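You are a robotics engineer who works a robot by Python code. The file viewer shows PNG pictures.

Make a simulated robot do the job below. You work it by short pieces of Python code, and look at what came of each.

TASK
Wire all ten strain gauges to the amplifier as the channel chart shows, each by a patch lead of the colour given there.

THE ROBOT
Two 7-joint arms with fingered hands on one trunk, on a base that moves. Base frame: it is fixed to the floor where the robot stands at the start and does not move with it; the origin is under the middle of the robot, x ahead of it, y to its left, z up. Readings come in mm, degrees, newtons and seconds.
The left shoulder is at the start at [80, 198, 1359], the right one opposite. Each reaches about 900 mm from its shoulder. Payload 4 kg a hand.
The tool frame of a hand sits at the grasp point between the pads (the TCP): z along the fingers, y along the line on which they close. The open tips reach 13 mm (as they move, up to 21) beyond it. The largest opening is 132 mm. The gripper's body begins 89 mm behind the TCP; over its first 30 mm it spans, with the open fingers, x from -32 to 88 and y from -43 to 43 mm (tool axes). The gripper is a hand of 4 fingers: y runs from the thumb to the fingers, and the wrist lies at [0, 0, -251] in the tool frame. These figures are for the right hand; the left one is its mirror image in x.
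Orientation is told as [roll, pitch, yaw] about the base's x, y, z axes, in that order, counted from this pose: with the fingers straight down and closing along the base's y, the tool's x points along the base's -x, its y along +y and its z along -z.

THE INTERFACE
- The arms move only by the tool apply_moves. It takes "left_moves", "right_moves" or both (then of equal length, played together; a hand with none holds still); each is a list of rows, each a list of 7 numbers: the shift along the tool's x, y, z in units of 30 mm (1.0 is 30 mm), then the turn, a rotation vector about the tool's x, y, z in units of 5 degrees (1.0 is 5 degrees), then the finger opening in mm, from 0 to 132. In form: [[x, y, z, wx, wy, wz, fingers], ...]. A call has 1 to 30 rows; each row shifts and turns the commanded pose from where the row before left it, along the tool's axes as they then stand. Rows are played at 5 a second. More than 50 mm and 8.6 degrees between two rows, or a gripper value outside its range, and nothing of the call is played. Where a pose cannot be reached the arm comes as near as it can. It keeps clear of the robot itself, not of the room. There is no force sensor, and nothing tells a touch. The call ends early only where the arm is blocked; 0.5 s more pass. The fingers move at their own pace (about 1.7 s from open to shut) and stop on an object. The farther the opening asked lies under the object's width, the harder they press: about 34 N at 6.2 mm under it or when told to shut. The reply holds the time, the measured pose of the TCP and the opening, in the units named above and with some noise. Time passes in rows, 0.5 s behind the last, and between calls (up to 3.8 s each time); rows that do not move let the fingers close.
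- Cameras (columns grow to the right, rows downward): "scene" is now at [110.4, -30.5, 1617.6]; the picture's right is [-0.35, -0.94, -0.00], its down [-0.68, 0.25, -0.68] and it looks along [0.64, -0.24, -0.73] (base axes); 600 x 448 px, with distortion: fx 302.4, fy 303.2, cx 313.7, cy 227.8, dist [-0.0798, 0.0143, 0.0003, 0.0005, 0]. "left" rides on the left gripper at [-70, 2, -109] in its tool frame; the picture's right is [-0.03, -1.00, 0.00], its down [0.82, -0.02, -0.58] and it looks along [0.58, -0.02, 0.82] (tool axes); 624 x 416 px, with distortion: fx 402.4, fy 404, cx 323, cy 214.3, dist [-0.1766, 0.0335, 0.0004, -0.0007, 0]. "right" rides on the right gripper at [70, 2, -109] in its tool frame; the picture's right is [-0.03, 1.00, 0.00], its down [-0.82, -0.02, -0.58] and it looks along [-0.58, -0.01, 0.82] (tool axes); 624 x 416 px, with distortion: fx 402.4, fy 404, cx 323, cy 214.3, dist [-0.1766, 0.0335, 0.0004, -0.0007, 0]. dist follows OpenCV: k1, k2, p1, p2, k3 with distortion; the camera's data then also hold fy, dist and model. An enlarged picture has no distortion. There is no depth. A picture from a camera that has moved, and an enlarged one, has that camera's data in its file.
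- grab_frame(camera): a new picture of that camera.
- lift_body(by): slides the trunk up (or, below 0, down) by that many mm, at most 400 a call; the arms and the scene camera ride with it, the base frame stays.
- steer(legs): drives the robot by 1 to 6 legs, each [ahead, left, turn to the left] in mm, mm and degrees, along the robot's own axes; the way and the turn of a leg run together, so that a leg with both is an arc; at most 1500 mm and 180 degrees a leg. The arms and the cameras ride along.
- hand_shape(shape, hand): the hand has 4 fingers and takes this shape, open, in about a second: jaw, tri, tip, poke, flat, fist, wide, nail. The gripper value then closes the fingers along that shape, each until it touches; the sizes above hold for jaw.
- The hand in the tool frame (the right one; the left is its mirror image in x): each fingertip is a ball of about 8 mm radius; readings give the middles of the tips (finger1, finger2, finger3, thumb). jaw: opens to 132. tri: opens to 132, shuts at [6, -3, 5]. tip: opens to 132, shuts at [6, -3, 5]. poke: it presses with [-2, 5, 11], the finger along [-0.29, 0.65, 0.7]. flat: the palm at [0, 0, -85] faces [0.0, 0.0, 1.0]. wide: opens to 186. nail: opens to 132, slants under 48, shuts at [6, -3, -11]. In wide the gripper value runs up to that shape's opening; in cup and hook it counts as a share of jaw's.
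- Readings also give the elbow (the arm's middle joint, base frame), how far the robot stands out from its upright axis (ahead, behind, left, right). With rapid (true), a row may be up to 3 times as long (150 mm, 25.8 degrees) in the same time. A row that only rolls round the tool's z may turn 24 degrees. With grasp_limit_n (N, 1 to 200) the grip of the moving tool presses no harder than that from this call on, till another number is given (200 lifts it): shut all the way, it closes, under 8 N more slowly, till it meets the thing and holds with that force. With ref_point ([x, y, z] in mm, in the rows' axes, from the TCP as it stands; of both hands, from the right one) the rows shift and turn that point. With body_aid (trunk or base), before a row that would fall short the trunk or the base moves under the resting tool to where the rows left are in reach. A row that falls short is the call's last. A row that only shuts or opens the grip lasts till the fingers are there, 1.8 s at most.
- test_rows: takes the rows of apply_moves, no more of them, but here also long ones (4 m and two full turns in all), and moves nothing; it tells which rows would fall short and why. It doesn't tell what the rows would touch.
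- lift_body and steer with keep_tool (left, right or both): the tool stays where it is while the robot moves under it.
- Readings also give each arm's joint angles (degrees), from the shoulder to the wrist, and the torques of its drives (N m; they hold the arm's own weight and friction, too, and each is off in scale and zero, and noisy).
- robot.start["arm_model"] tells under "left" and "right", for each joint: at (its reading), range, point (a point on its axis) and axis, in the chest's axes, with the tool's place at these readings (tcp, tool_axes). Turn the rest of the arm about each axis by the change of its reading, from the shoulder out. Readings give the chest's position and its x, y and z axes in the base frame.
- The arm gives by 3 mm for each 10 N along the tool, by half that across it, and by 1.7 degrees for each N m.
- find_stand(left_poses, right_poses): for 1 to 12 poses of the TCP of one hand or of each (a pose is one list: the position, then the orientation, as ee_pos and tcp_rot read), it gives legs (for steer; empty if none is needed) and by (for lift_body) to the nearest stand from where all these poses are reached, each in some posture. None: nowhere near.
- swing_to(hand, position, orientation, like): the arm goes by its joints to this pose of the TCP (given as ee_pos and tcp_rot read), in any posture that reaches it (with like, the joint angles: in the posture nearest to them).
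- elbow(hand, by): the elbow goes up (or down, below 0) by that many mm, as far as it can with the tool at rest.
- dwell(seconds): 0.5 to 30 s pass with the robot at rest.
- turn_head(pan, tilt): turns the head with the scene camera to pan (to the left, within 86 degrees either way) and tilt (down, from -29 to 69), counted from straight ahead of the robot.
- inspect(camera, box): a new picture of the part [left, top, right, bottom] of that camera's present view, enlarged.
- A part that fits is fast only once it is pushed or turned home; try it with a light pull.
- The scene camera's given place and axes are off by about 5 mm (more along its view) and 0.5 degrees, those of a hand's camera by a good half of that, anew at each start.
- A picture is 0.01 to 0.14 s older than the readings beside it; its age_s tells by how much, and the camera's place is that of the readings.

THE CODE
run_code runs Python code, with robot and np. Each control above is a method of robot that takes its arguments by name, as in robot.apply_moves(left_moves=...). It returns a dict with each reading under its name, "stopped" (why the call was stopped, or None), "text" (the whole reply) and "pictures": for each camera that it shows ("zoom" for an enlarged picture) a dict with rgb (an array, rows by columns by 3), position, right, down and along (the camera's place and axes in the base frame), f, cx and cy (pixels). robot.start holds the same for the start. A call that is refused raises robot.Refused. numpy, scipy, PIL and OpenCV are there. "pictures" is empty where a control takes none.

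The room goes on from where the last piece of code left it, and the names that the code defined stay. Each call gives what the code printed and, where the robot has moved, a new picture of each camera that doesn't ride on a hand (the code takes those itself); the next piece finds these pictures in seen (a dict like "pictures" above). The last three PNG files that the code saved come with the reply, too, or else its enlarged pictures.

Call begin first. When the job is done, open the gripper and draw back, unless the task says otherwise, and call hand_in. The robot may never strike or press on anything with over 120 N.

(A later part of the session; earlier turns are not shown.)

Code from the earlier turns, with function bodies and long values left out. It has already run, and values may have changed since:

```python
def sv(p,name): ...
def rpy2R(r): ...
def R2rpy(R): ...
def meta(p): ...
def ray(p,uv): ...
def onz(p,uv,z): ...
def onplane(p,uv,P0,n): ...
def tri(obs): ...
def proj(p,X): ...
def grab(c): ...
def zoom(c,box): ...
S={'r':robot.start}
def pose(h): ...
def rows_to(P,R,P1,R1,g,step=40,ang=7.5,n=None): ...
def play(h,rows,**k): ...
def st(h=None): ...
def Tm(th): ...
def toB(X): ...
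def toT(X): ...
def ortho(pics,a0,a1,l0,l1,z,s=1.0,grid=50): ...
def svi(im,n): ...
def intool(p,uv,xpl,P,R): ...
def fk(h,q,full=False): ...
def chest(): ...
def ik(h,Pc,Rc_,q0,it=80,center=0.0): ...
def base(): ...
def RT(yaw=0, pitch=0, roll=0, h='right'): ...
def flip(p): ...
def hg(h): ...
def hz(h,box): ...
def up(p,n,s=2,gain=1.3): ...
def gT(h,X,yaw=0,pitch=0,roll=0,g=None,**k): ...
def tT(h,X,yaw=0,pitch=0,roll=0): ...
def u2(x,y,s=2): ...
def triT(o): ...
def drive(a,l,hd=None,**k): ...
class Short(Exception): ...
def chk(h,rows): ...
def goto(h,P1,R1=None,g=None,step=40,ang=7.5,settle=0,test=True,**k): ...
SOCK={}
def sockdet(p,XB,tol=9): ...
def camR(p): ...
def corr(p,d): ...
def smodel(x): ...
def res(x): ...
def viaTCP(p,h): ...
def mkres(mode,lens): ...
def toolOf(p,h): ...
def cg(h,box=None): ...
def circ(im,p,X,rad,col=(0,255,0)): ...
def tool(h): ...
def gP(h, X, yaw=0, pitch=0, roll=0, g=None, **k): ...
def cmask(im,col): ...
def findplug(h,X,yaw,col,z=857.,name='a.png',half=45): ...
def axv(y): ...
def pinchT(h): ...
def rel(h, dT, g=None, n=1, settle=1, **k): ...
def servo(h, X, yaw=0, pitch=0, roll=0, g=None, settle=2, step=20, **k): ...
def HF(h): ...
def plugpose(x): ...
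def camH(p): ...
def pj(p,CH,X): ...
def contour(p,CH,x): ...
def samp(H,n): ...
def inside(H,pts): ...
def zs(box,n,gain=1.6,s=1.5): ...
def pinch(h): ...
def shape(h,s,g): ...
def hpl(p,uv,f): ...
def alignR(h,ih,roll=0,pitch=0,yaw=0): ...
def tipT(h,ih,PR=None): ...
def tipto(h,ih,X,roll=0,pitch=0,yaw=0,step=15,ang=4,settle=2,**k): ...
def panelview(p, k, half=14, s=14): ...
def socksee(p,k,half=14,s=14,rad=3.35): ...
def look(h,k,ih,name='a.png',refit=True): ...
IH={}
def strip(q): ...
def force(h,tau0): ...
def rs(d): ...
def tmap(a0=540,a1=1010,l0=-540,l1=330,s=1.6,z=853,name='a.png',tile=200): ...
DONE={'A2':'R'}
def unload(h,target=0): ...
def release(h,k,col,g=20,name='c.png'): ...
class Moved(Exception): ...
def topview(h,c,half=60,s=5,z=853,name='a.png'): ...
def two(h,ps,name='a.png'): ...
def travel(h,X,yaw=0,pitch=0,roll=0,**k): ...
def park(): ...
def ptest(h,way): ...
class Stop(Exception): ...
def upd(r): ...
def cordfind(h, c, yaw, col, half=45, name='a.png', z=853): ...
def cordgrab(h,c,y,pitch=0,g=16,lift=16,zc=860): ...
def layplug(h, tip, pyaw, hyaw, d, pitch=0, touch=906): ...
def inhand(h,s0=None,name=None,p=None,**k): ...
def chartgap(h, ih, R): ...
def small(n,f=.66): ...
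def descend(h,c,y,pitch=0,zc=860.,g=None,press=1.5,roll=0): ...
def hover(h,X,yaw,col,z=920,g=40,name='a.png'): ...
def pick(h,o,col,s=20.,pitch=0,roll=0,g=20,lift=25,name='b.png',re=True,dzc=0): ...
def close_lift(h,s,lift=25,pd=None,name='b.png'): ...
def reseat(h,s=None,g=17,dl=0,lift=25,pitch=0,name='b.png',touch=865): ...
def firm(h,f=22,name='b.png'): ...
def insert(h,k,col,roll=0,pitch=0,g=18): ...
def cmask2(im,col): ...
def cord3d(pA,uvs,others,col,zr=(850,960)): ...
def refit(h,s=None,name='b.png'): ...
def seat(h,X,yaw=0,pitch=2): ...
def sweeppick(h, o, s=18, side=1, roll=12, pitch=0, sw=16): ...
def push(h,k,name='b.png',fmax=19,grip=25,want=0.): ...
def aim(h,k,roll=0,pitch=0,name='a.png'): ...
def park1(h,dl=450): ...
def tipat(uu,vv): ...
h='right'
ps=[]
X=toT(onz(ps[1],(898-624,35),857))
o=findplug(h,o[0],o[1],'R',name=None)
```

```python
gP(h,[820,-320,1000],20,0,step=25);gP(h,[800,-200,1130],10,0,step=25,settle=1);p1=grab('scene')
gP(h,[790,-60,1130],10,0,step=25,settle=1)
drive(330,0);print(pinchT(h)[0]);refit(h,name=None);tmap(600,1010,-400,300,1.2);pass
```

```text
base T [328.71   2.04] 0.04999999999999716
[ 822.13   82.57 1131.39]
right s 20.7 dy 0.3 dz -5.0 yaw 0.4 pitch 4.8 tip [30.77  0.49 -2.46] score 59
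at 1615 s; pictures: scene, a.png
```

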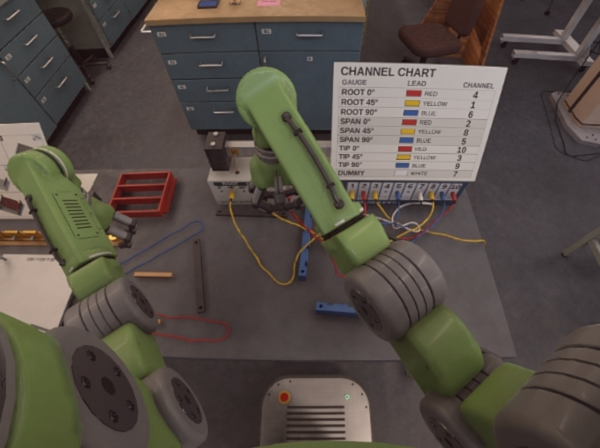

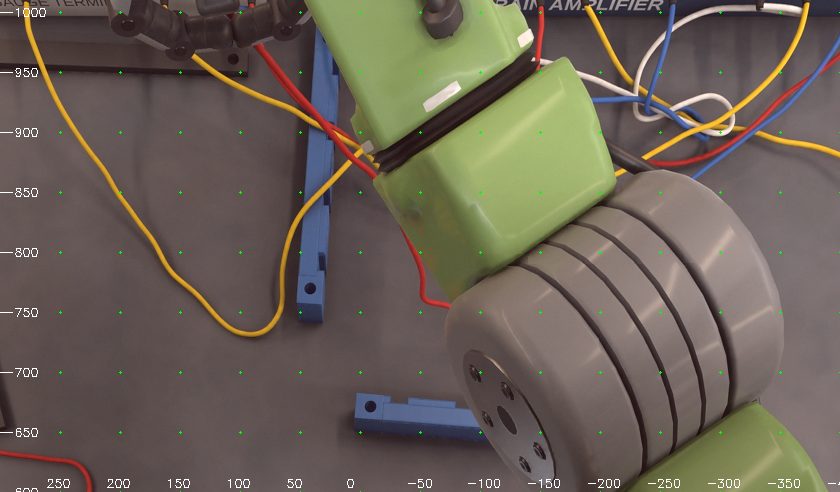

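```python
gP(h,[850,85,1030],0,0,step=25)
drive(380,110);print(pinchT(h)[0])
gP(h,[935,186,950],0,0,step=20,settle=1);refit(h,name=None)
assert IH[h]['x'][2]>-8.5 and IH[h]['x'][0]>14
insert(h,'G4','R',roll=-7)
```

```text
base T [383.53 108.38] 0.14999999999999858
[ 898.92  186.43 1029.99]
right s 21.0 dy 0.2 dz -5.5 yaw -0.1 pitch 4.6 tip [31.14  0.14 -3.04] score 52
right s 20.9 dy 0.2 dz -5.4 yaw 0.0 pitch 4.5 tip [31.04  0.18 -2.95] score 53
right s 20.5 dy 0.2 dz -4.8 yaw 0.4 pitch 3.2 tip [30.49  0.47 -3.09] score 48
G4 seen-nom [2.17 0.39] q 0.99 r 3.30 socket-tip [14.02  2.22  1.75] axis yaw/pitch [ 0.57 -1.54]
right s 20.6 dy 0.3 dz -5.0 yaw 0.4 pitch 3.6 tip [30.65  0.46 -3.05] score 51
G4 seen-nom [1.61 0.42] q 0.99 r 3.31 socket-tip [ 4.61 -0.31 -0.64] axis yaw/pitch [ 0.56 -1.17]
depth/force/pitch -2/-0/4 -0/-0/3 2/-0/3 3/1/2 3/9/3 5/14/4 5/21/7 4/30/8 end [3.73 1.11 1.15] [29.82  2.38 -8.45] slip 2.2
NOT HOME
at 1647 s; pictures: scene, a.png, b.png
```

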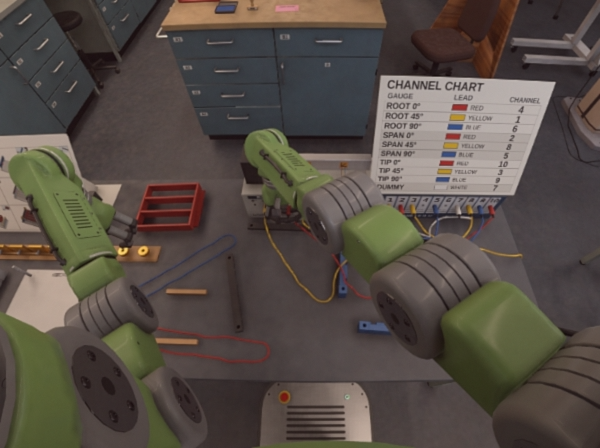

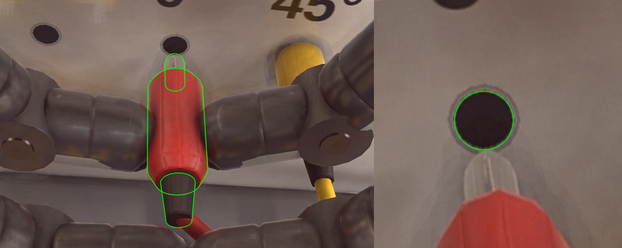

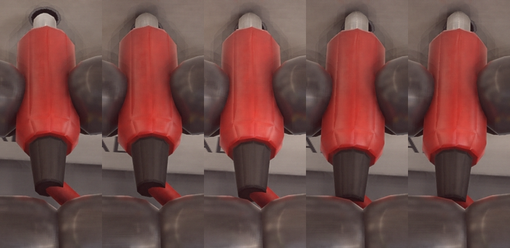

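```python
print(unload(h,0));rel(h,[-12,0,0],n=3,settle=1,grasp_limit_n=10);refit(h,name='c.png')
aim(h,'G4',-7,0)
```

```text
[-1.45 -0.04  0.62]
right s 20.0 dy 0.7 dz -5.0 yaw -1.6 pitch 3.3 tip [30.04 -0.18 -3.28] score 56
right s 19.7 dy 0.7 dz -4.8 yaw -1.6 pitch 3.4 tip [29.78 -0.14 -3.05] score 55
right s 19.8 dy 0.7 dz -4.8 yaw -1.4 pitch 3.3 tip [29.81 -0.02 -3.09] score 51
G4 seen-nom [ 1.7  -0.39] q 0.99 r 3.31 socket-tip [14.74 -0.33 -0.44] axis yaw/pitch [-0.29 -0.22]
right s 19.6 dy 0.7 dz -4.6 yaw -1.4 pitch 3.4 tip [29.67  0.   -2.89] score 51
G4 seen-nom [1.17 1.43] q 0.99 r 3.30 socket-tip [3.24 0.13 0.27] axis yaw/pitch [-0.23 -0.18]
at 1658 s; pictures: scene, c.png, a.png
```

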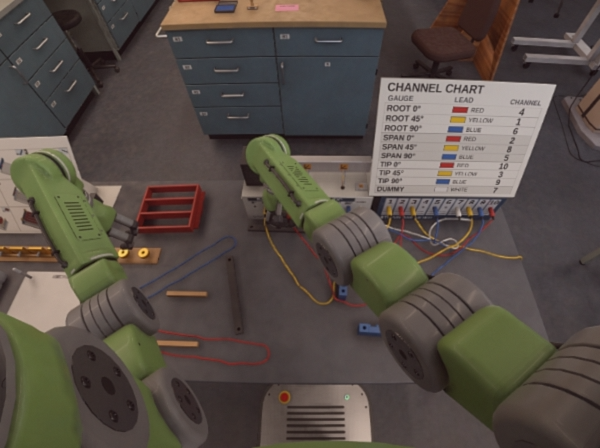

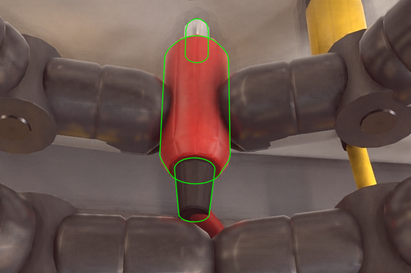

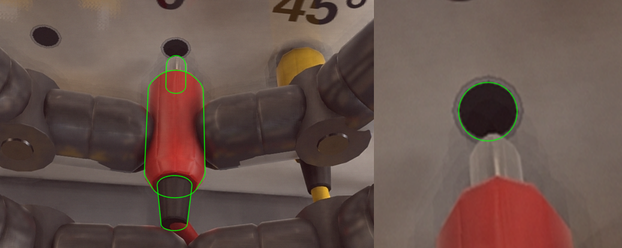

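```python
rel(h,[0,0,-.8],settle=1)
ok=push(h,'G4');small('b.png',.7)
if ok: release(h,'G4','R',g=18);small('c.png',.8)
print(ok)
```

```text
depth/force/pitch -1/-0/4 2/0/4 5/0/4 6/3/-1 8/5/-2 7/9/-2 9/18/-0 10/21/-0 end [ 9.92  0.74 -3.26] [20.56  0.61 -5.11] slip 0.3
pull [-3.77  0.14  2.95] moved -0.4
True
at 1672 s; pictures: scene, b.png, c.png
```

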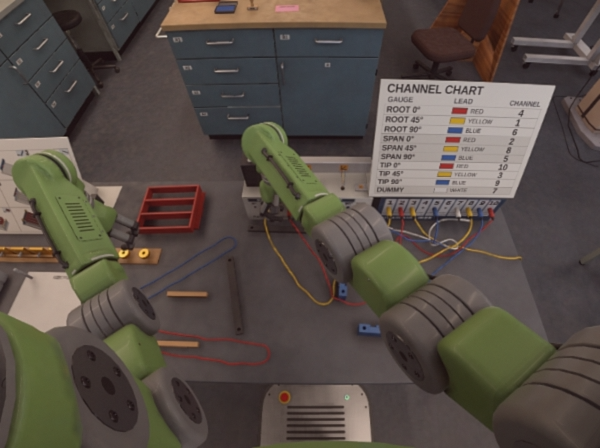

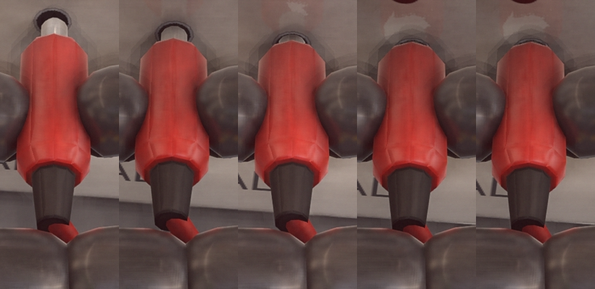

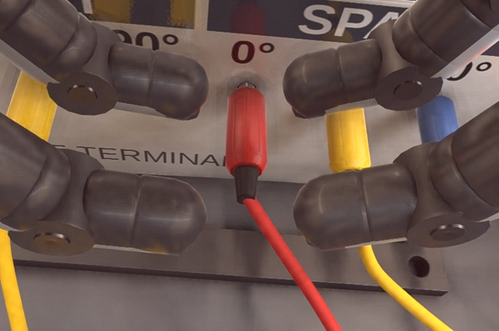

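```python
del DONE['G4']
p0=cg(h,[260,120,350,240]);print(pinchT(h)[0])
servo(h,[970,187.3,945],0,0,-7,g=18,step=10)
servo(h,[974,187.3,932],0,0,-7,step=8)
X=pinchT(h)[0];rel(h,np.array([974.5,187.3,925.5])-X,n=2,settle=2);print(pinchT(h)[0])
p1=cg(h,[198,70,408,270]);up(p0,'a.png',.8,1.5);up(p1,'b.png',1,1.5)
```

```text
[968.27 192.15 956.62]
[973.72 188.9  925.71]
at 1676 s; pictures: scene, a.png, b.png
```

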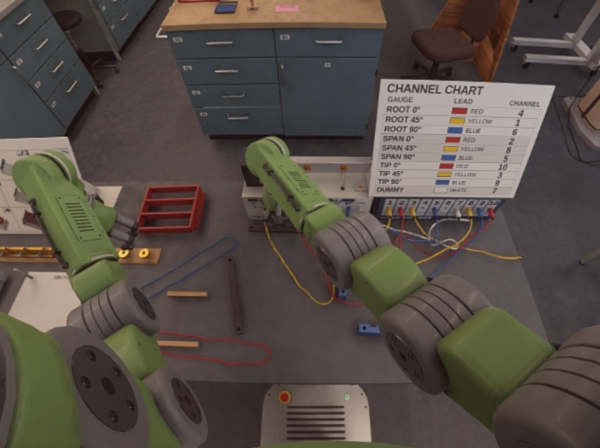

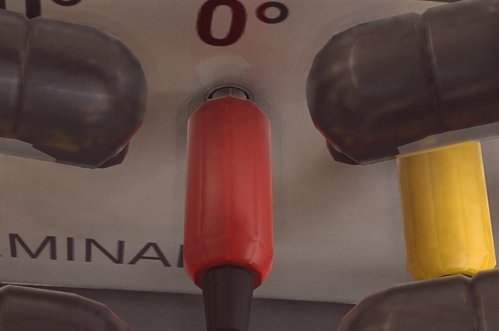

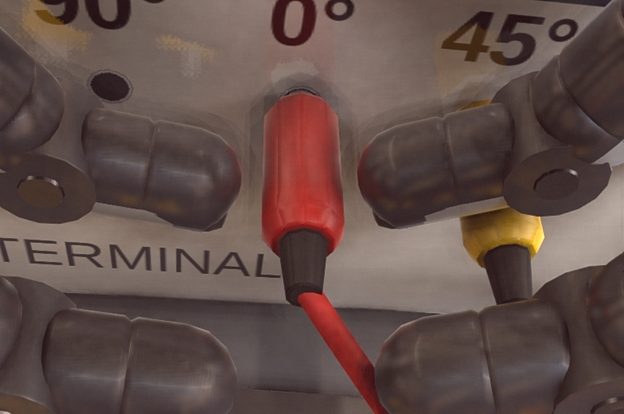

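```python
rel(h,[-1.5,0,0],settle=1)
rel(h,[0,0,0],g=0,settle=4,grasp_limit_n=10);refit(h,name=None)
tau0=np.array(rel(h,[0,0,0],settle=1,grasp_limit_n=28)[h+'_joint torques']);S['tau0']=tau0;q=IH[h];ims=[]
for i in range(12):
    rel(h,[1.5,0,0],settle=1);F=force(h,tau0)
    q=inhand(h,None,x0=q['x'],dz0=-6,quiet=True);d=tipT(h,q,q['p']['tool'])-SOCK['G4'];print(np.round(d,1),np.round(F,1),np.round(q['x'],1));ims.append(strip(q)[:,30:200])
    if F[0]>25:break
svi(np.hstack(ims[::2]+ims[-1:]),'b.png');small('b.png',.7)
```

```text
right s 20.7 dy 0.8 dz -6.9 yaw 0.6 pitch -1.6 tip [30.25  1.14 -7.75] score 51
[ 6.2  1.  -1. ] [ 5.5  1.4 -2.2] [19.9  0.7 -5.3  0.2 -1.9]
[ 6.1  1.  -0.9] [ 7.7  1.4 -2.8] [19.8  0.6 -5.1  0.1 -1.9]
[ 5.4  1.3 -0.3] [12.7  1.6 -3.8] [19.6  0.6 -4.8  0.1 -2.1]
[ 9.6  2.6 -1.3] [ 9.8  1.9 -1.8] [19.9  0.6 -5.5 -0.1 -0. ]
[10.8  2.3 -1.8] [10.5  1.6 -2.7] [20.5  0.6 -6.2 -0.2  0.5]
[10.9  1.5 -2.2] [12.8  1.7 -4.7] [19.9  0.6 -5.5 -0.1  0.3]
[11.4  1.3 -2.5] [16.1  2.2 -5. ] [20.   0.5 -5.7 -0.2 -0.4]
[11.3  1.2 -1. ] [20.9  2.5 -7.7] [19.8  0.4 -6.1 -0.2  1.1]
[12.3  2.2  2.6] [21.3  1.  -7.8] [18.6  0.5 -5.   0.6  6.3]
[12.3  2.2  2.7] [24.3 -0.  -6.8] [18.5  0.6 -5.   0.6  6.2]
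[13.   2.1  2.1] [23.2  2.6 -6.2] [18.5  0.4 -5.2  0.3  5.2]
[13.6  1.5  1.8] [26.4  1.1 -7.3] [18.8  0.2 -5.8 -0.4  5.8]
at 1686 s; pictures: scene, b.png
```

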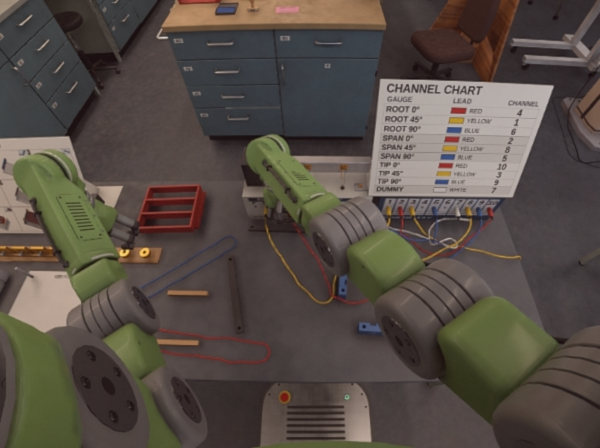

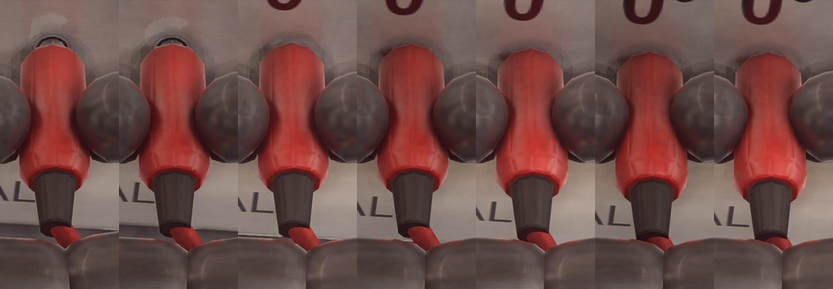

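```python
release(h,'G4','R',g=18);up(cg(h,[250,120,370,250]),'a.png',1,1.5)
park1('right',520)
```

```text
pull [-6.44 -0.19  4.5 ] moved -0.6
at 1700 s; pictures: scene, c.png, a.png
```

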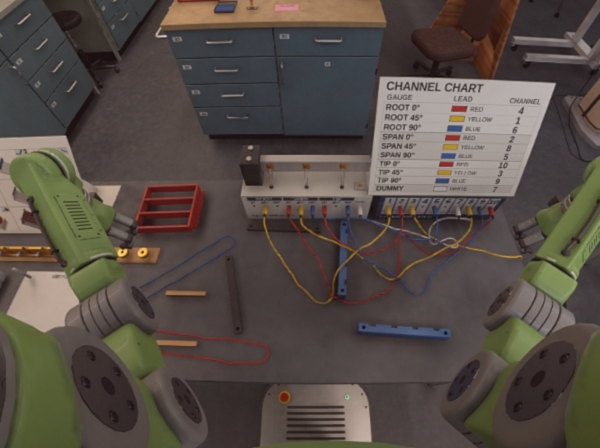

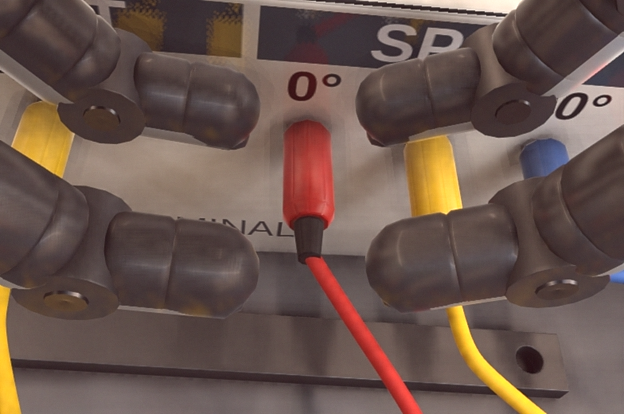

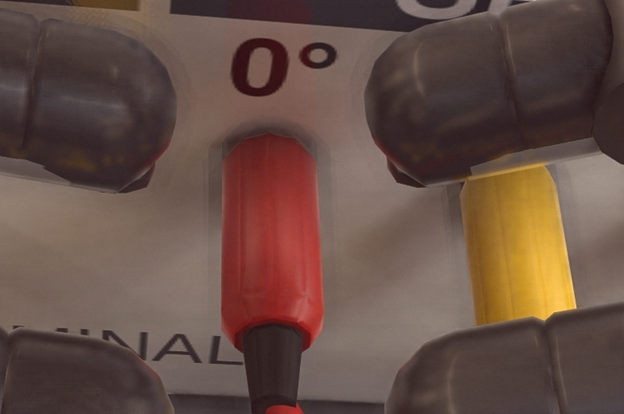

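```python
drive(250,-100);drive(245,-260);h='right'
gP(h,[800,-680,1000],20,0,g=100);gP(h,[800,-700,960],70,25,settle=2);pA=cg(h);up(pA,'b.png',1.3)
tmap(540,1010,-560,200,1.4);pass
```

```text
base T [ 242.03 -101.51] -0.05000000000000071
base T [ 249.22 -259.78] -0.05000000000000071
at 1708 s; pictures: scene, b.png, a.png
```

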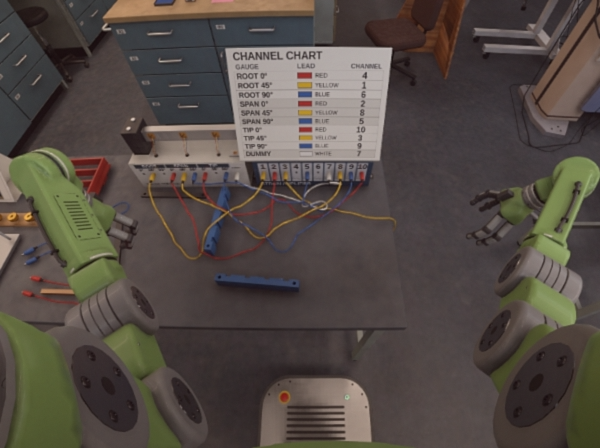

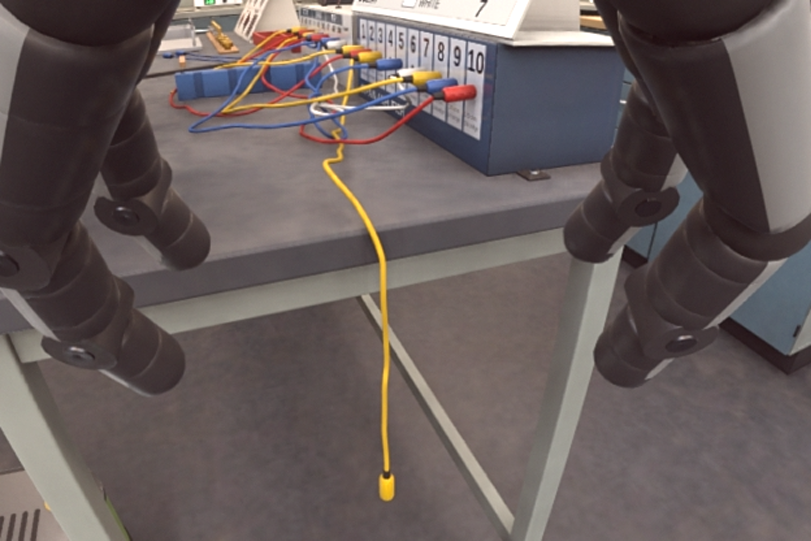

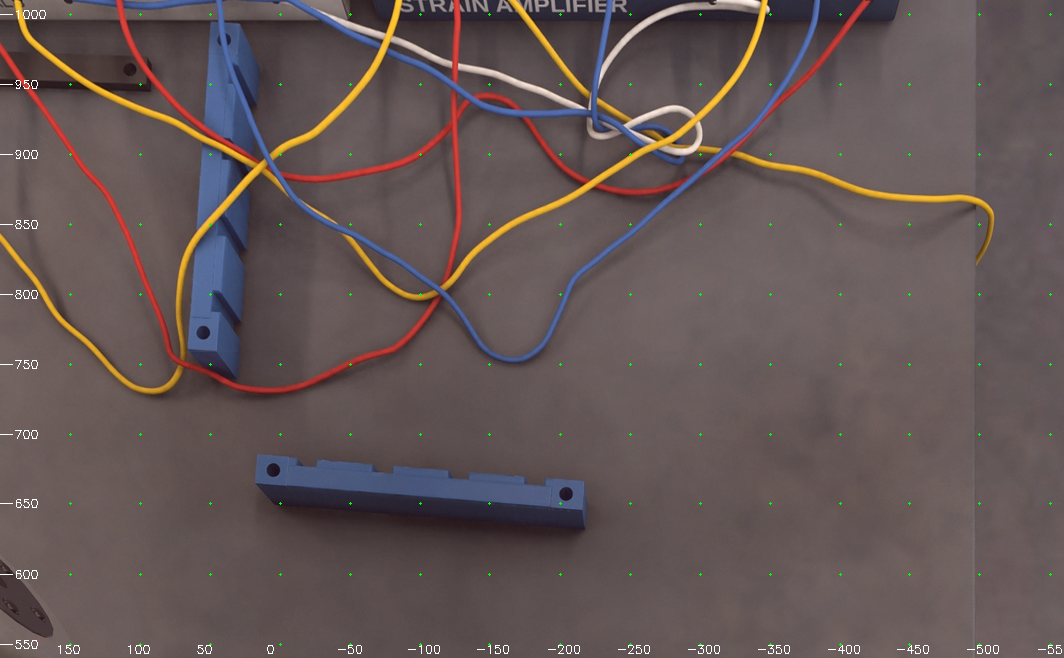

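```python
gP(h,[740,-660,940],50,20,settle=2);pB=cg(h);up(pB,'b.png',1.3)
print(cord3d(pA,[(387/1.3,473/1.3),(386/1.3,380/1.3)],[pB],'Y',zr=(450,850)))
print(cord3d(pA,[(382/1.3,262/1.3),(372/1.3,232/1.3),(358/1.3,207/1.3),(340/1.3,185/1.3),(327/1.3,167/1.3)],[pB],'Y',zr=(820,900)))
```

```text
[298. 364.] [ 863.91 -527.39  623.  ] cost -0.6 width 14.5
[297. 292.] [ 866.06 -521.2   729.5 ] cost -2.5 width 4.5
[[ 863.91 -527.39  623.  ]
 [ 866.06 -521.2   729.5 ]]
[294. 202.] [ 865.64 -516.23  833.5 ] cost -2.2 width 3.0
[286. 178.] [ 863.88 -501.37  850.  ] cost -2.4 width 3.5
[275. 159.] [ 859.02 -486.06  863.5 ] cost -2.2 width 3.5
[262. 142.] [ 850.98 -470.09  875.5 ] cost -2.0 width 3.5
[252. 128.] [ 849.99 -438.42  879.  ] cost -2.1 width 4.5
[[ 865.64 -516.23  833.5 ]
 [ 863.88 -501.37  850.  ]
 [ 859.02 -486.06  863.5 ]
 [ 850.98 -470.09  875.5 ]
 [ 849.99 -438.42  879.  ]]
at 1709 s; pictures: scene, b.png
```

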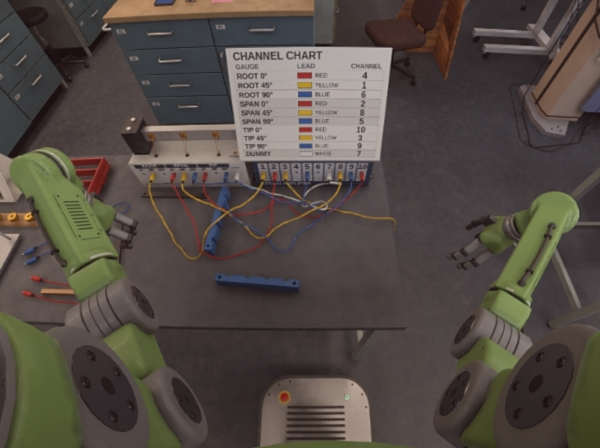

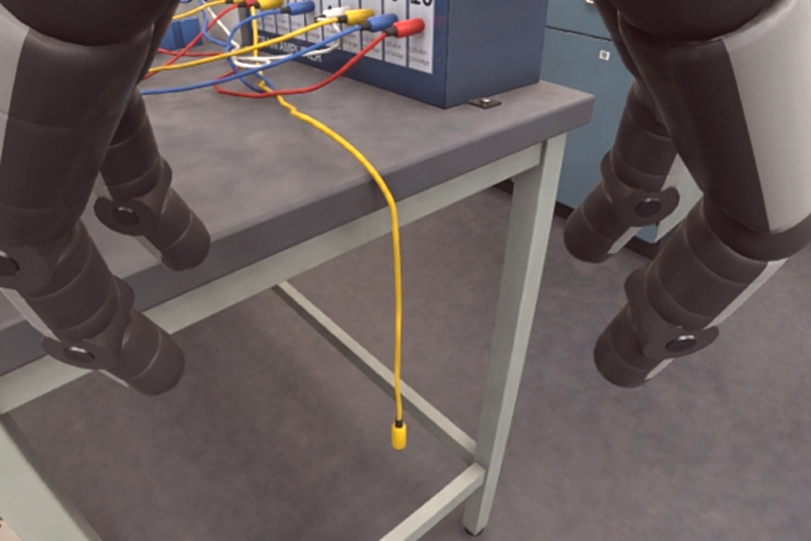

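```python
gP('right',[720,-720,1000],20,0)
drive(252,-400);h='left'
gP(h,[760,-100,1010],-45,0,g=24);gP(h,[820,-350,1000],-88,0)
ptest(h,[([851,-468,884],-90,-4,0)])
gP(h,[851,-468,930],-90,0,settle=2);pC=cg(h);up(pC,'a.png',1.3);st(h)
```

```text
base T [ 252.7  -399.86] 0.14999999999999858
2 every row is in reach
left [632.1, -726.1, 921.8] [0.0, 0.1, 69.1] g 22.9 q [-25.3, 37.3, 25.5, 24.2, 147.1, 105.0, -7.6] elb [421.5, -500.6, 1227.1]
t 1718.5 base [91.5, -463.9, -21.0] chest [93.6, -467.0, 1403.9]
at 1719 s; pictures: scene, a.png
```

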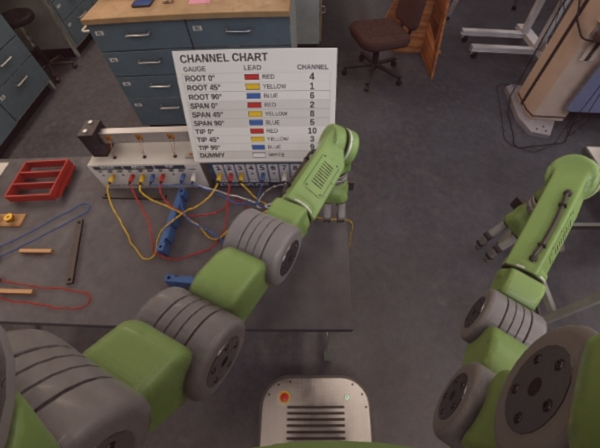

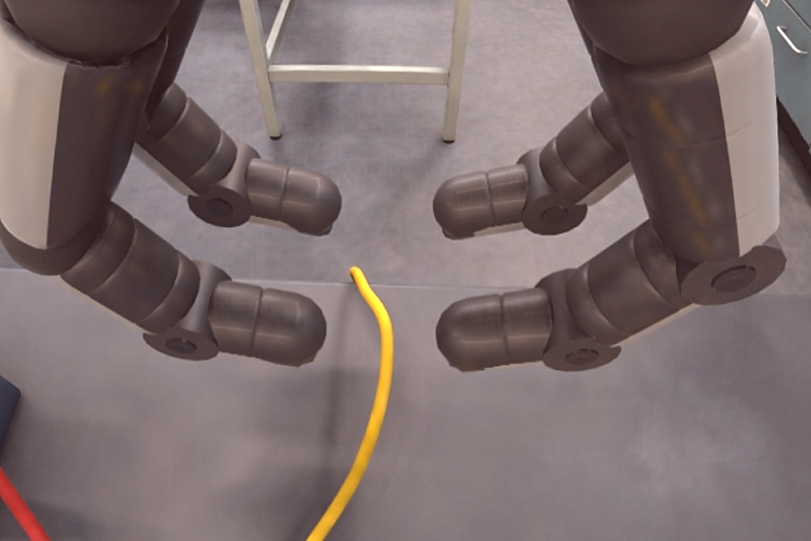

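```python
print(toT(onz(pC,(275/1.3,137/1.3),0)),toT(onz(pC,(450/1.3,140/1.3),0)))
pts=cord3d(pC,[(u/1.3,v/1.3) for u,v in ((368,293),(383,315),(387,345),(385,380),(377,420),(365,455))],[pA,pB],'Y',zr=(845,900))
```

```text
[ 1237.97 -1557.48     0.  ] [  716.5  -1560.34     0.  ]
[283. 225.] [ 859.78 -481.04  864.5 ] cost -4.3 width 4.0
[295. 242.] [ 853.35 -466.88  873.  ] cost -4.1 width 2.5
[298. 265.] [ 851.37 -453.59  876.5 ] cost -4.2 width 2.0
[296. 292.] [ 851.48 -441.01  877.  ] cost -3.9 width 2.5
[290. 323.] [ 853.35 -427.83  877.  ] cost -3.8 width 3.0
[281. 350.] [ 856.4 -417.2  876. ] cost -4.4 width 2.5
at 1719 s; pictures: none, as the robot has not moved
```

```python
servo(h,[852.6,-466,900],-90,-6,g=18,step=12)
descend(h,np.array([852.6,-466]),-90,-6,zc=879.5,press=0);p0=cg(h,[198,90,408,290])
rel(h,[0,0,0],g=0,settle=4,grasp_limit_n=3);rel(h,[0,20,20],n=3)
two(h,[p0,cg(h,[198,90,408,290])],'b.png');small('b.png',.7)
```

```text
down [ 852.03 -467.43  879.04] aim [ 852.6 -466. ] F [-0.07  0.43 -0.34]
at 1726 s; pictures: scene, b.png
```

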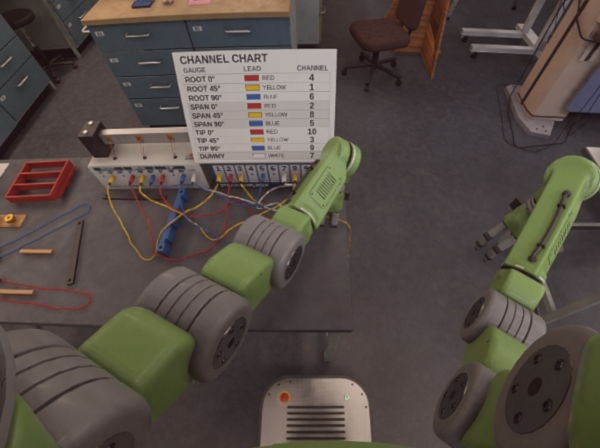

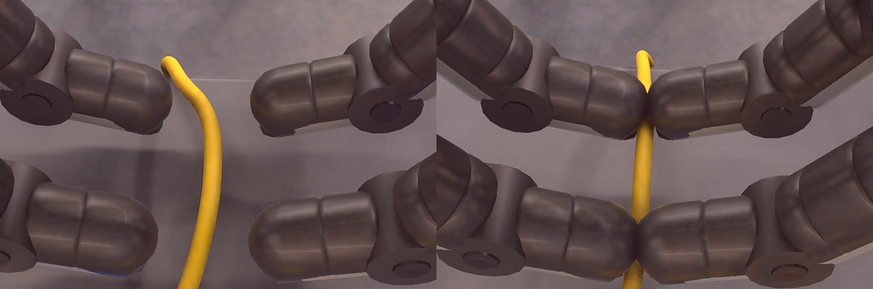

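```python
gP('right',[760,-700,980],70,25,settle=0);ps=[]
gP(h,[830,-420,925],-90,0,step=12);gP(h,[790,-340,945],-105,0,step=12,settle=1);ps.append(cg('right'))
gP(h,[770,-260,955],-120,0,step=12,settle=1);ps.append(cg('right'));two(h,ps)
```

```text
at 1737 s; pictures: scene, a.png
```

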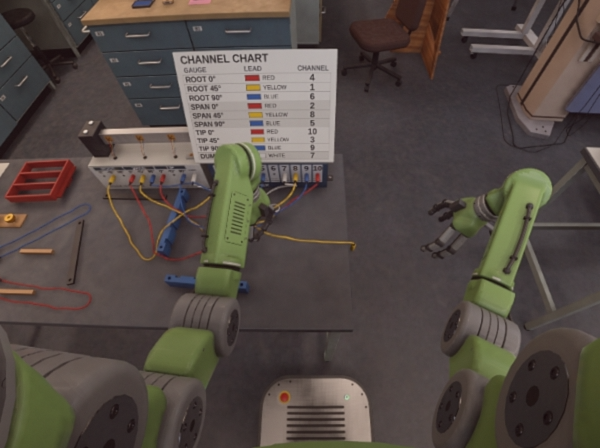

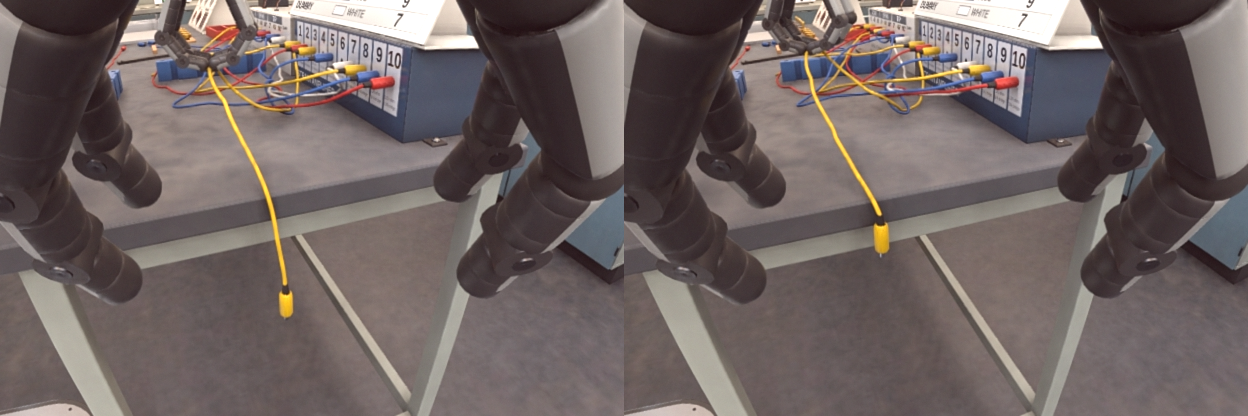

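```python
ps=[]
gP(h,[775,-215,985],-128,0,step=8,settle=1);ps.append(cg('right',[120,0,480,240]))
gP(h,[790,-165,965],-135,0,step=8,settle=2);ps.append(cg('right',[120,0,480,240]));two(h,ps)
```

```text
at 1742 s; pictures: scene, a.png
```

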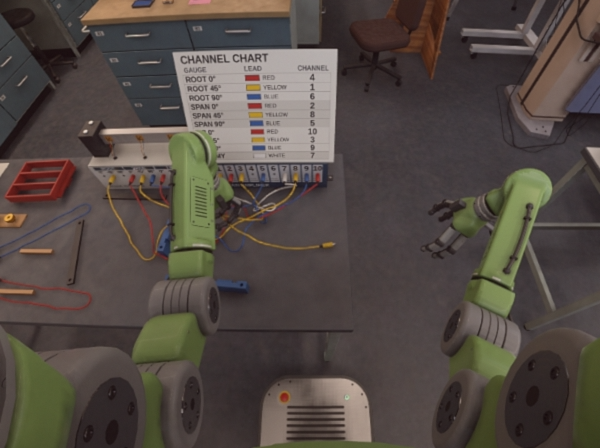

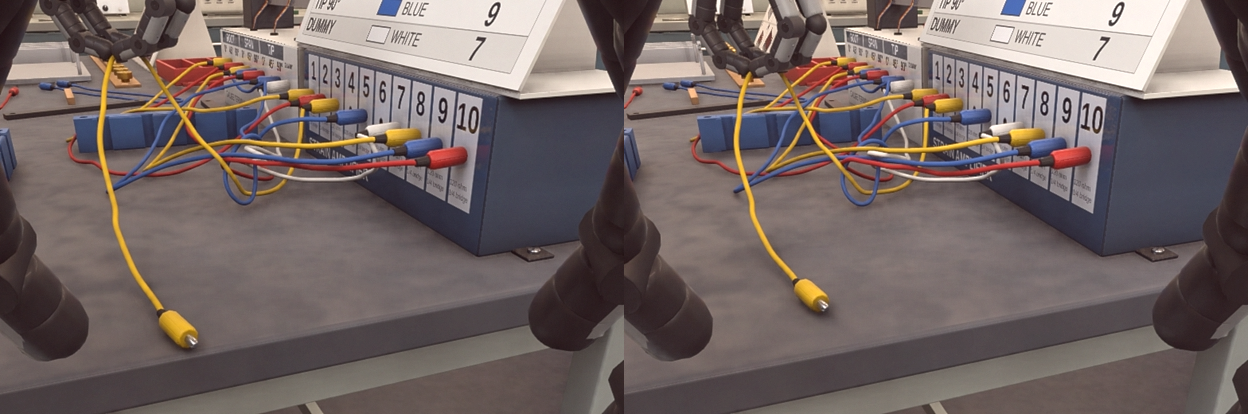

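```python
X=toT(onz(ps[1],(812-624,294),857));print(X)
h='right';gP(h,[770,-620,1000],0,0,g=34);gP(h,[780,-520,980],-60,0)
o=hover(h,X[:2],-80,'Y',g=34)
ih=pick(h,o,'Y',s=19.5,g=20,name=None)
rel(h,[0,0,0],g=0,settle=4,grasp_limit_n=10);refit(h)
```

```text
[ 777.24 -430.78  857.  ]
plug [ 777.79 -439.19] yaw -78.4 L 32.3 W 13.7
plug [ 777.88 -438.48] yaw -78.1 L 32.8 W 13.6
down [ 777.1  -433.06  859.54] aim [ 776.82 -433.47] F [-0.05 -0.29 -0.04]
right s 19.1 dy 0.3 dz -5.9 yaw 0.1 pitch 0.1 tip [28.94  0.31 -5.91] score 60
1756.3 [ 10.9 -11.7  11.8  -9.6 -13.3 -10.  -11.   -8.9]
right s 18.9 dy 0.0 dz -5.9 yaw 0.6 pitch 0.8 tip [28.75  0.33 -5.55] score 61
at 1758 s; pictures: scene, a.png, b.png
```

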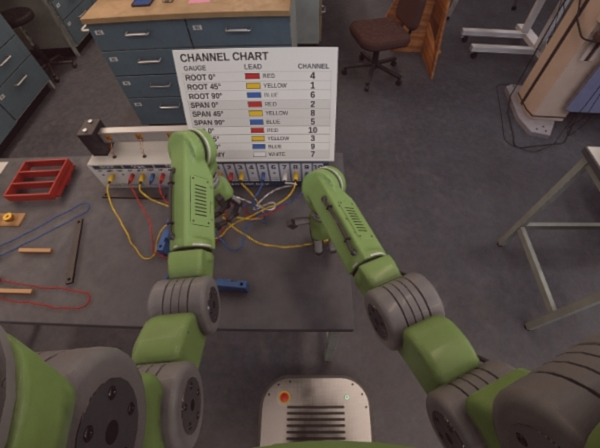

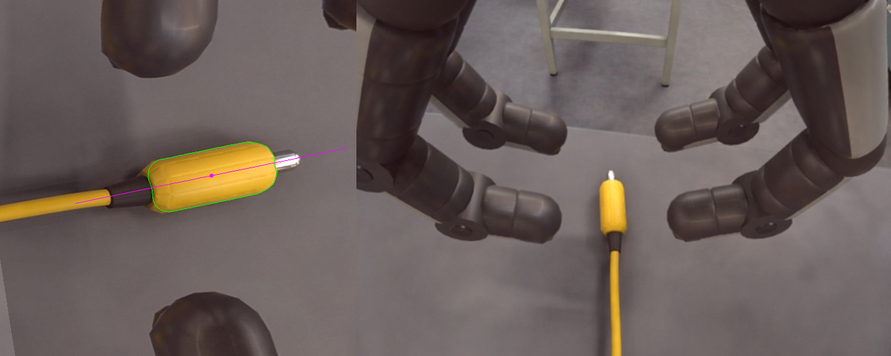

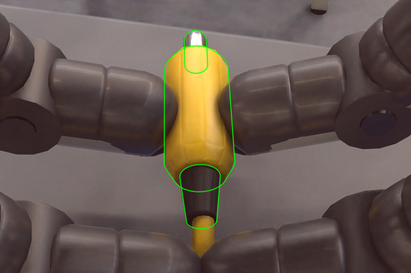

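```python
rel('left',[0,0,0],g=30,settle=4);rel('left',[0,20,50],n=3,settle=1);up(cg('left'),'c.png',.8)
gP('left',[770,-40,1020],-60,0);gP('left',[720,100,1020],0,0)
gP(h,[770,-420,980],-50,0,step=25);gP(h,[760,-330,1100],0,0,step=25,settle=2)
p=grab('scene');c=proj(p,toB([[850,-220,900]]))[0];zs([c[0]-85,c[1]-64,c[0]+85,c[1]+64],'a.png',s=1.4)
```

```text
at 1770 s; pictures: scene, c.png, a.png
```

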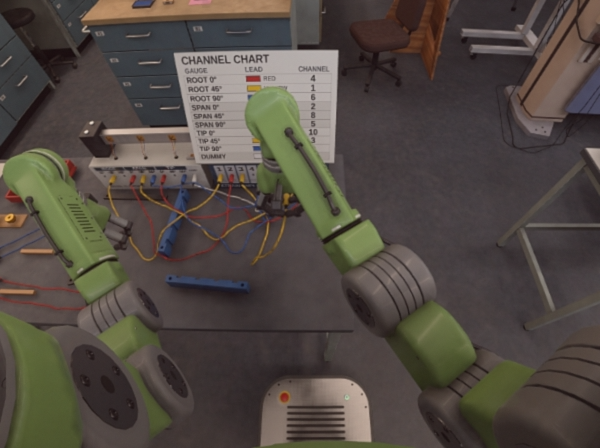

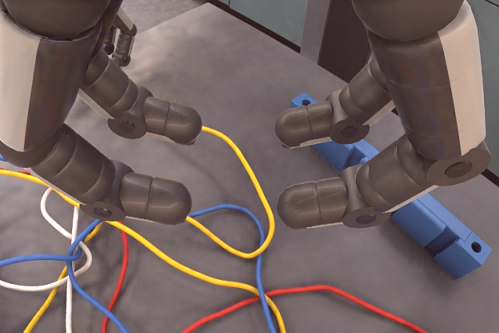

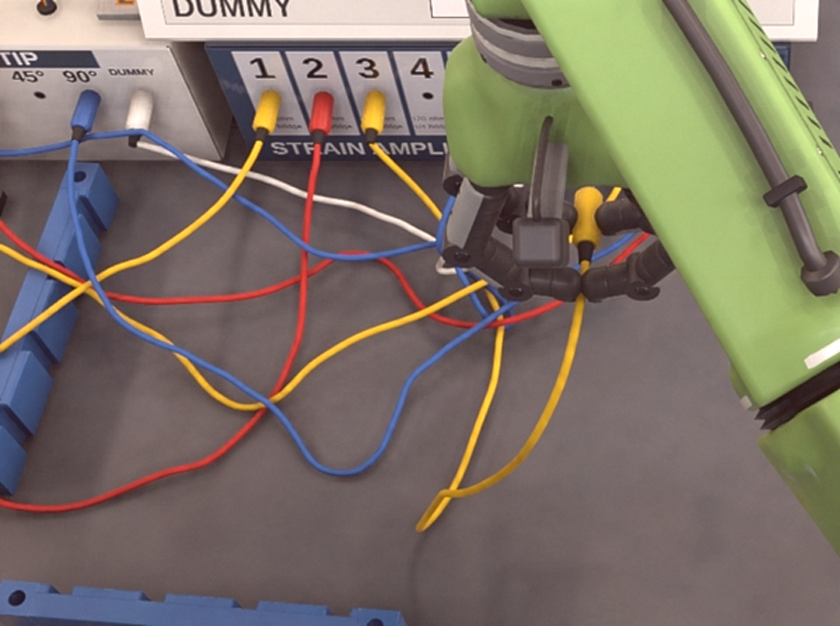

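```python
gP(h,[760,-340,1070],0,0,step=25)
drive(250,-130);gP(h,[770,-60,1040],0,0,step=25);drive(378,-20);print(pinchT(h)[0])
gP(h,[925,50,965],0,0,step=20,settle=1);refit(h,name=None);up(cg(h),'a.png',1.3);st(h)
```

```text
base T [ 250.78 -127.18] -0.25
base T [377.58 -24.52] 0.14999999999999858
[ 898.8    42.11 1038.92]
right s 18.5 dy 0.0 dz -5.8 yaw 0.6 pitch -0.2 tip [28.28  0.34 -5.86] score 57
right [863.1, -280.7, 955.3] [0.1, -0.2, -21.1] g 0.1 q [-31.2, 16.3, 44.5, 38.0, 42.0, -121.8, -16.9] elb [556.8, -333.2, 1195.3]
t 1777.3 base [343.1, -159.2, -21.0] chest [348.5, -158.3, 1408.8]
at 1777 s; pictures: scene, a.png
```

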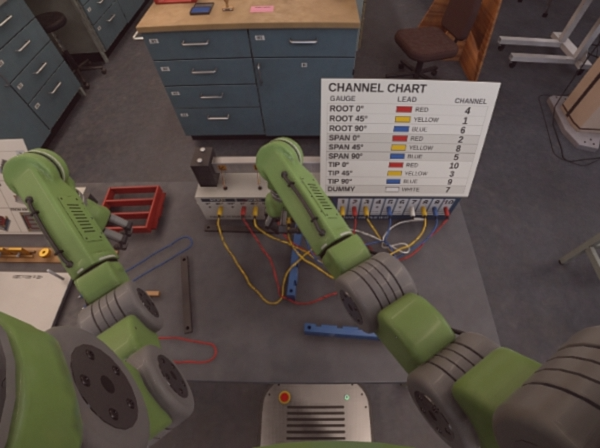

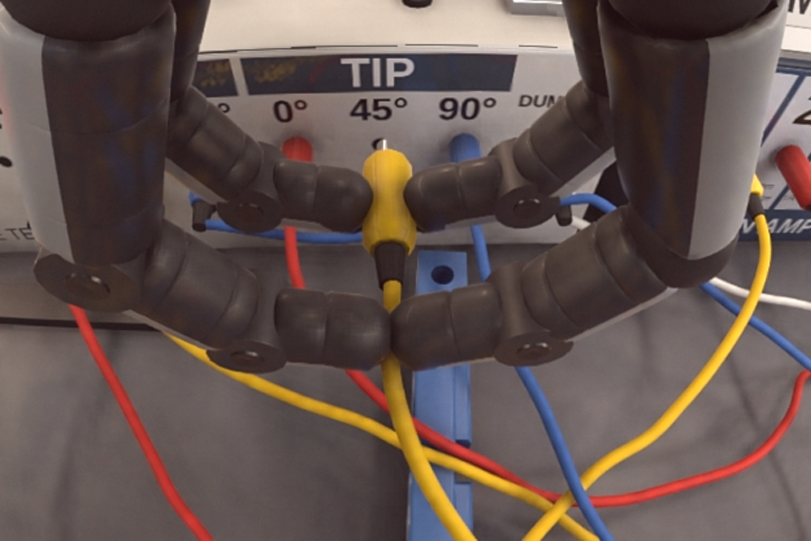

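```python
upd(robot.lift_body(by=-25,keep_tool='right'))
gP(h,[955,50,952],0,0,step=15,settle=1)
tau0=np.array(S['r'][h+'_joint torques'])
aim(h,'G8',0,-3);print(force(h,tau0),pinchT(h)[0]);up(cg(h),'c.png',1)
```

```text
right s 18.6 dy 0.0 dz -5.9 yaw 0.4 pitch -0.1 tip [28.36  0.24 -5.96] score 59
right s 18.4 dy 0.0 dz -5.8 yaw 0.4 pitch -0.3 tip [28.14  0.22 -5.92] score 55
G8 seen-nom [ 1.3 -1.2] q 0.98 r 3.32 socket-tip [16.71  2.96 -0.15] axis yaw/pitch [-0.27 -3.01]
right s 19.0 dy -0.0 dz -6.6 yaw 0.5 pitch 0.5 tip [28.82  0.25 -6.36] score 57
G8 seen-nom [ 0.73 -0.04] q 0.99 r 3.31 socket-tip [ 3.  -0.6 -0.4] axis yaw/pitch [-0.13 -2.17]
[ 1.15  0.22 -0.8 ] [965.64  51.8  927.69]
at 1782 s; pictures: scene, a.png, c.png
```

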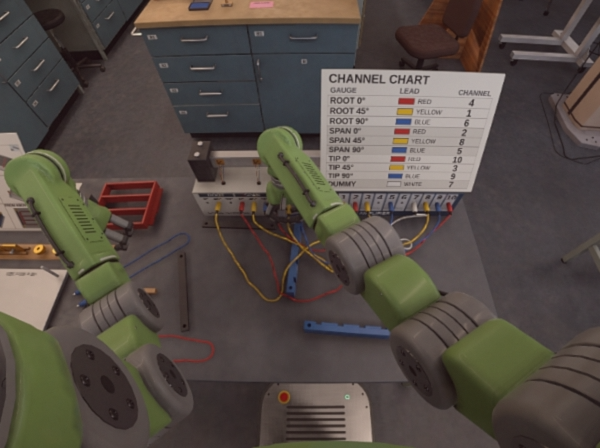

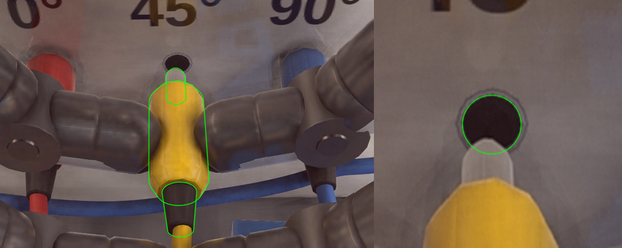

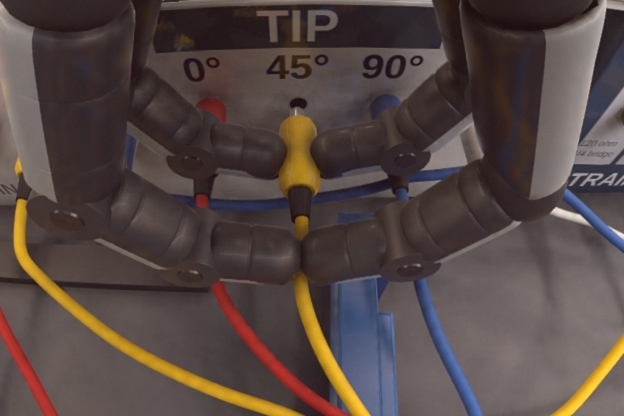

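```python
ok=push(h,'G8',fmax=21);small('b.png',.7);print(ok)
```

```text
depth/force/pitch -0/-1/0 2/1/-0 4/5/-2 5/9/-3 6/14/-3 6/17/-3 6/23/-3 7/25/-3 8/33/-3 end [ 8.07  0.21 -3.05] [ 33.07   3.95 -12.26] slip 0.9
True
at 1788 s; pictures: scene, b.png
```

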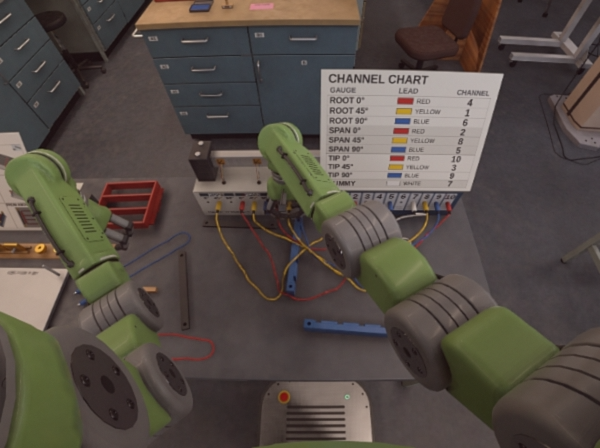

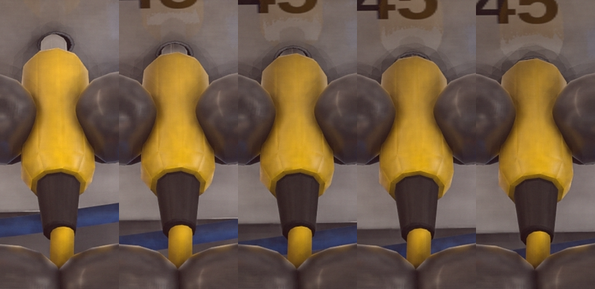

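```python
q=S['q'];tau0=S['tau0'];ims=[]
def stp(d):
    global q
    rel(h,d,settle=1);F=force(h,S['tau0'])
    q=inhand(h,None,x0=q['x'],dz0=-6,quiet=True);dd=tipT(h,q,q['p']['tool'])-SOCK[K];print(d,np.round(dd,1),np.round(F,1),np.round(q['x'],1));ims.append(strip(q)[:,30:200]);return F,dd
K='G8'
for d in ([-1,0,1.5],[0,-.5,1.5],[0,0,1]): F,dd=stp(d)
svi(np.hstack(ims),'b.png');small('b.png',.8)
```

```text
[-1, 0, 1.5] [ 8.1  0.2 -3.1] [29.3  2.6 -7.8] [18.1 -0.3 -6.7 -0.2 -3.1]
[0, -0.5, 1.5] [ 8.7  2.5 -1.2] [27.9  2.  -5.6] [18.1 -0.3 -6.7 -0.1 -3.1]
[0, 0, 1] [ 8.9  1.5 -2.7] [26.7  1.3 -3.5] [18.2 -0.3 -6.8 -0.1 -3.1]
at 1789 s; pictures: scene, b.png
```

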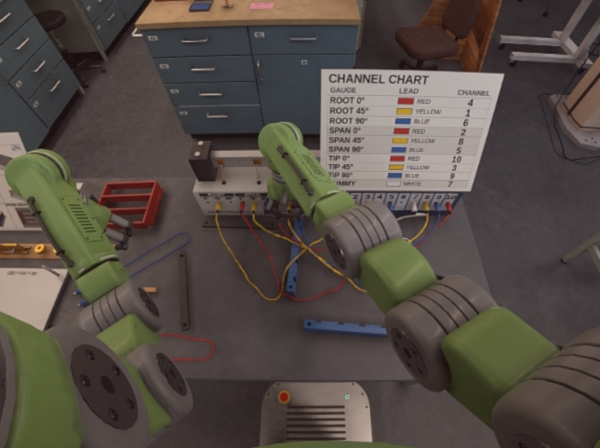

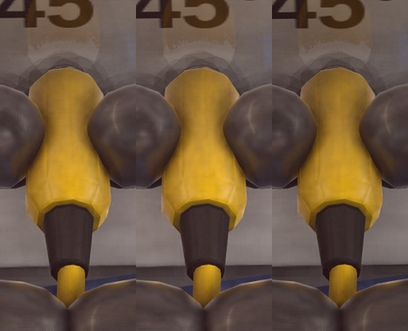

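```python
print(unload(h,0));rel(h,[0,0,0],g=16,settle=3,grasp_limit_n=5);print(pinchT(h)[0]);p0=cg(h,[198,70,408,270])
rel(h,[0,0,12],n=2,settle=1);p1=cg(h,[198,70,408,270]);two(h,[p0,p1])
```

```text
[ 0.85 -2.84  3.91]
[978.55  50.07 930.99]
at 1794 s; pictures: scene, a.png
```

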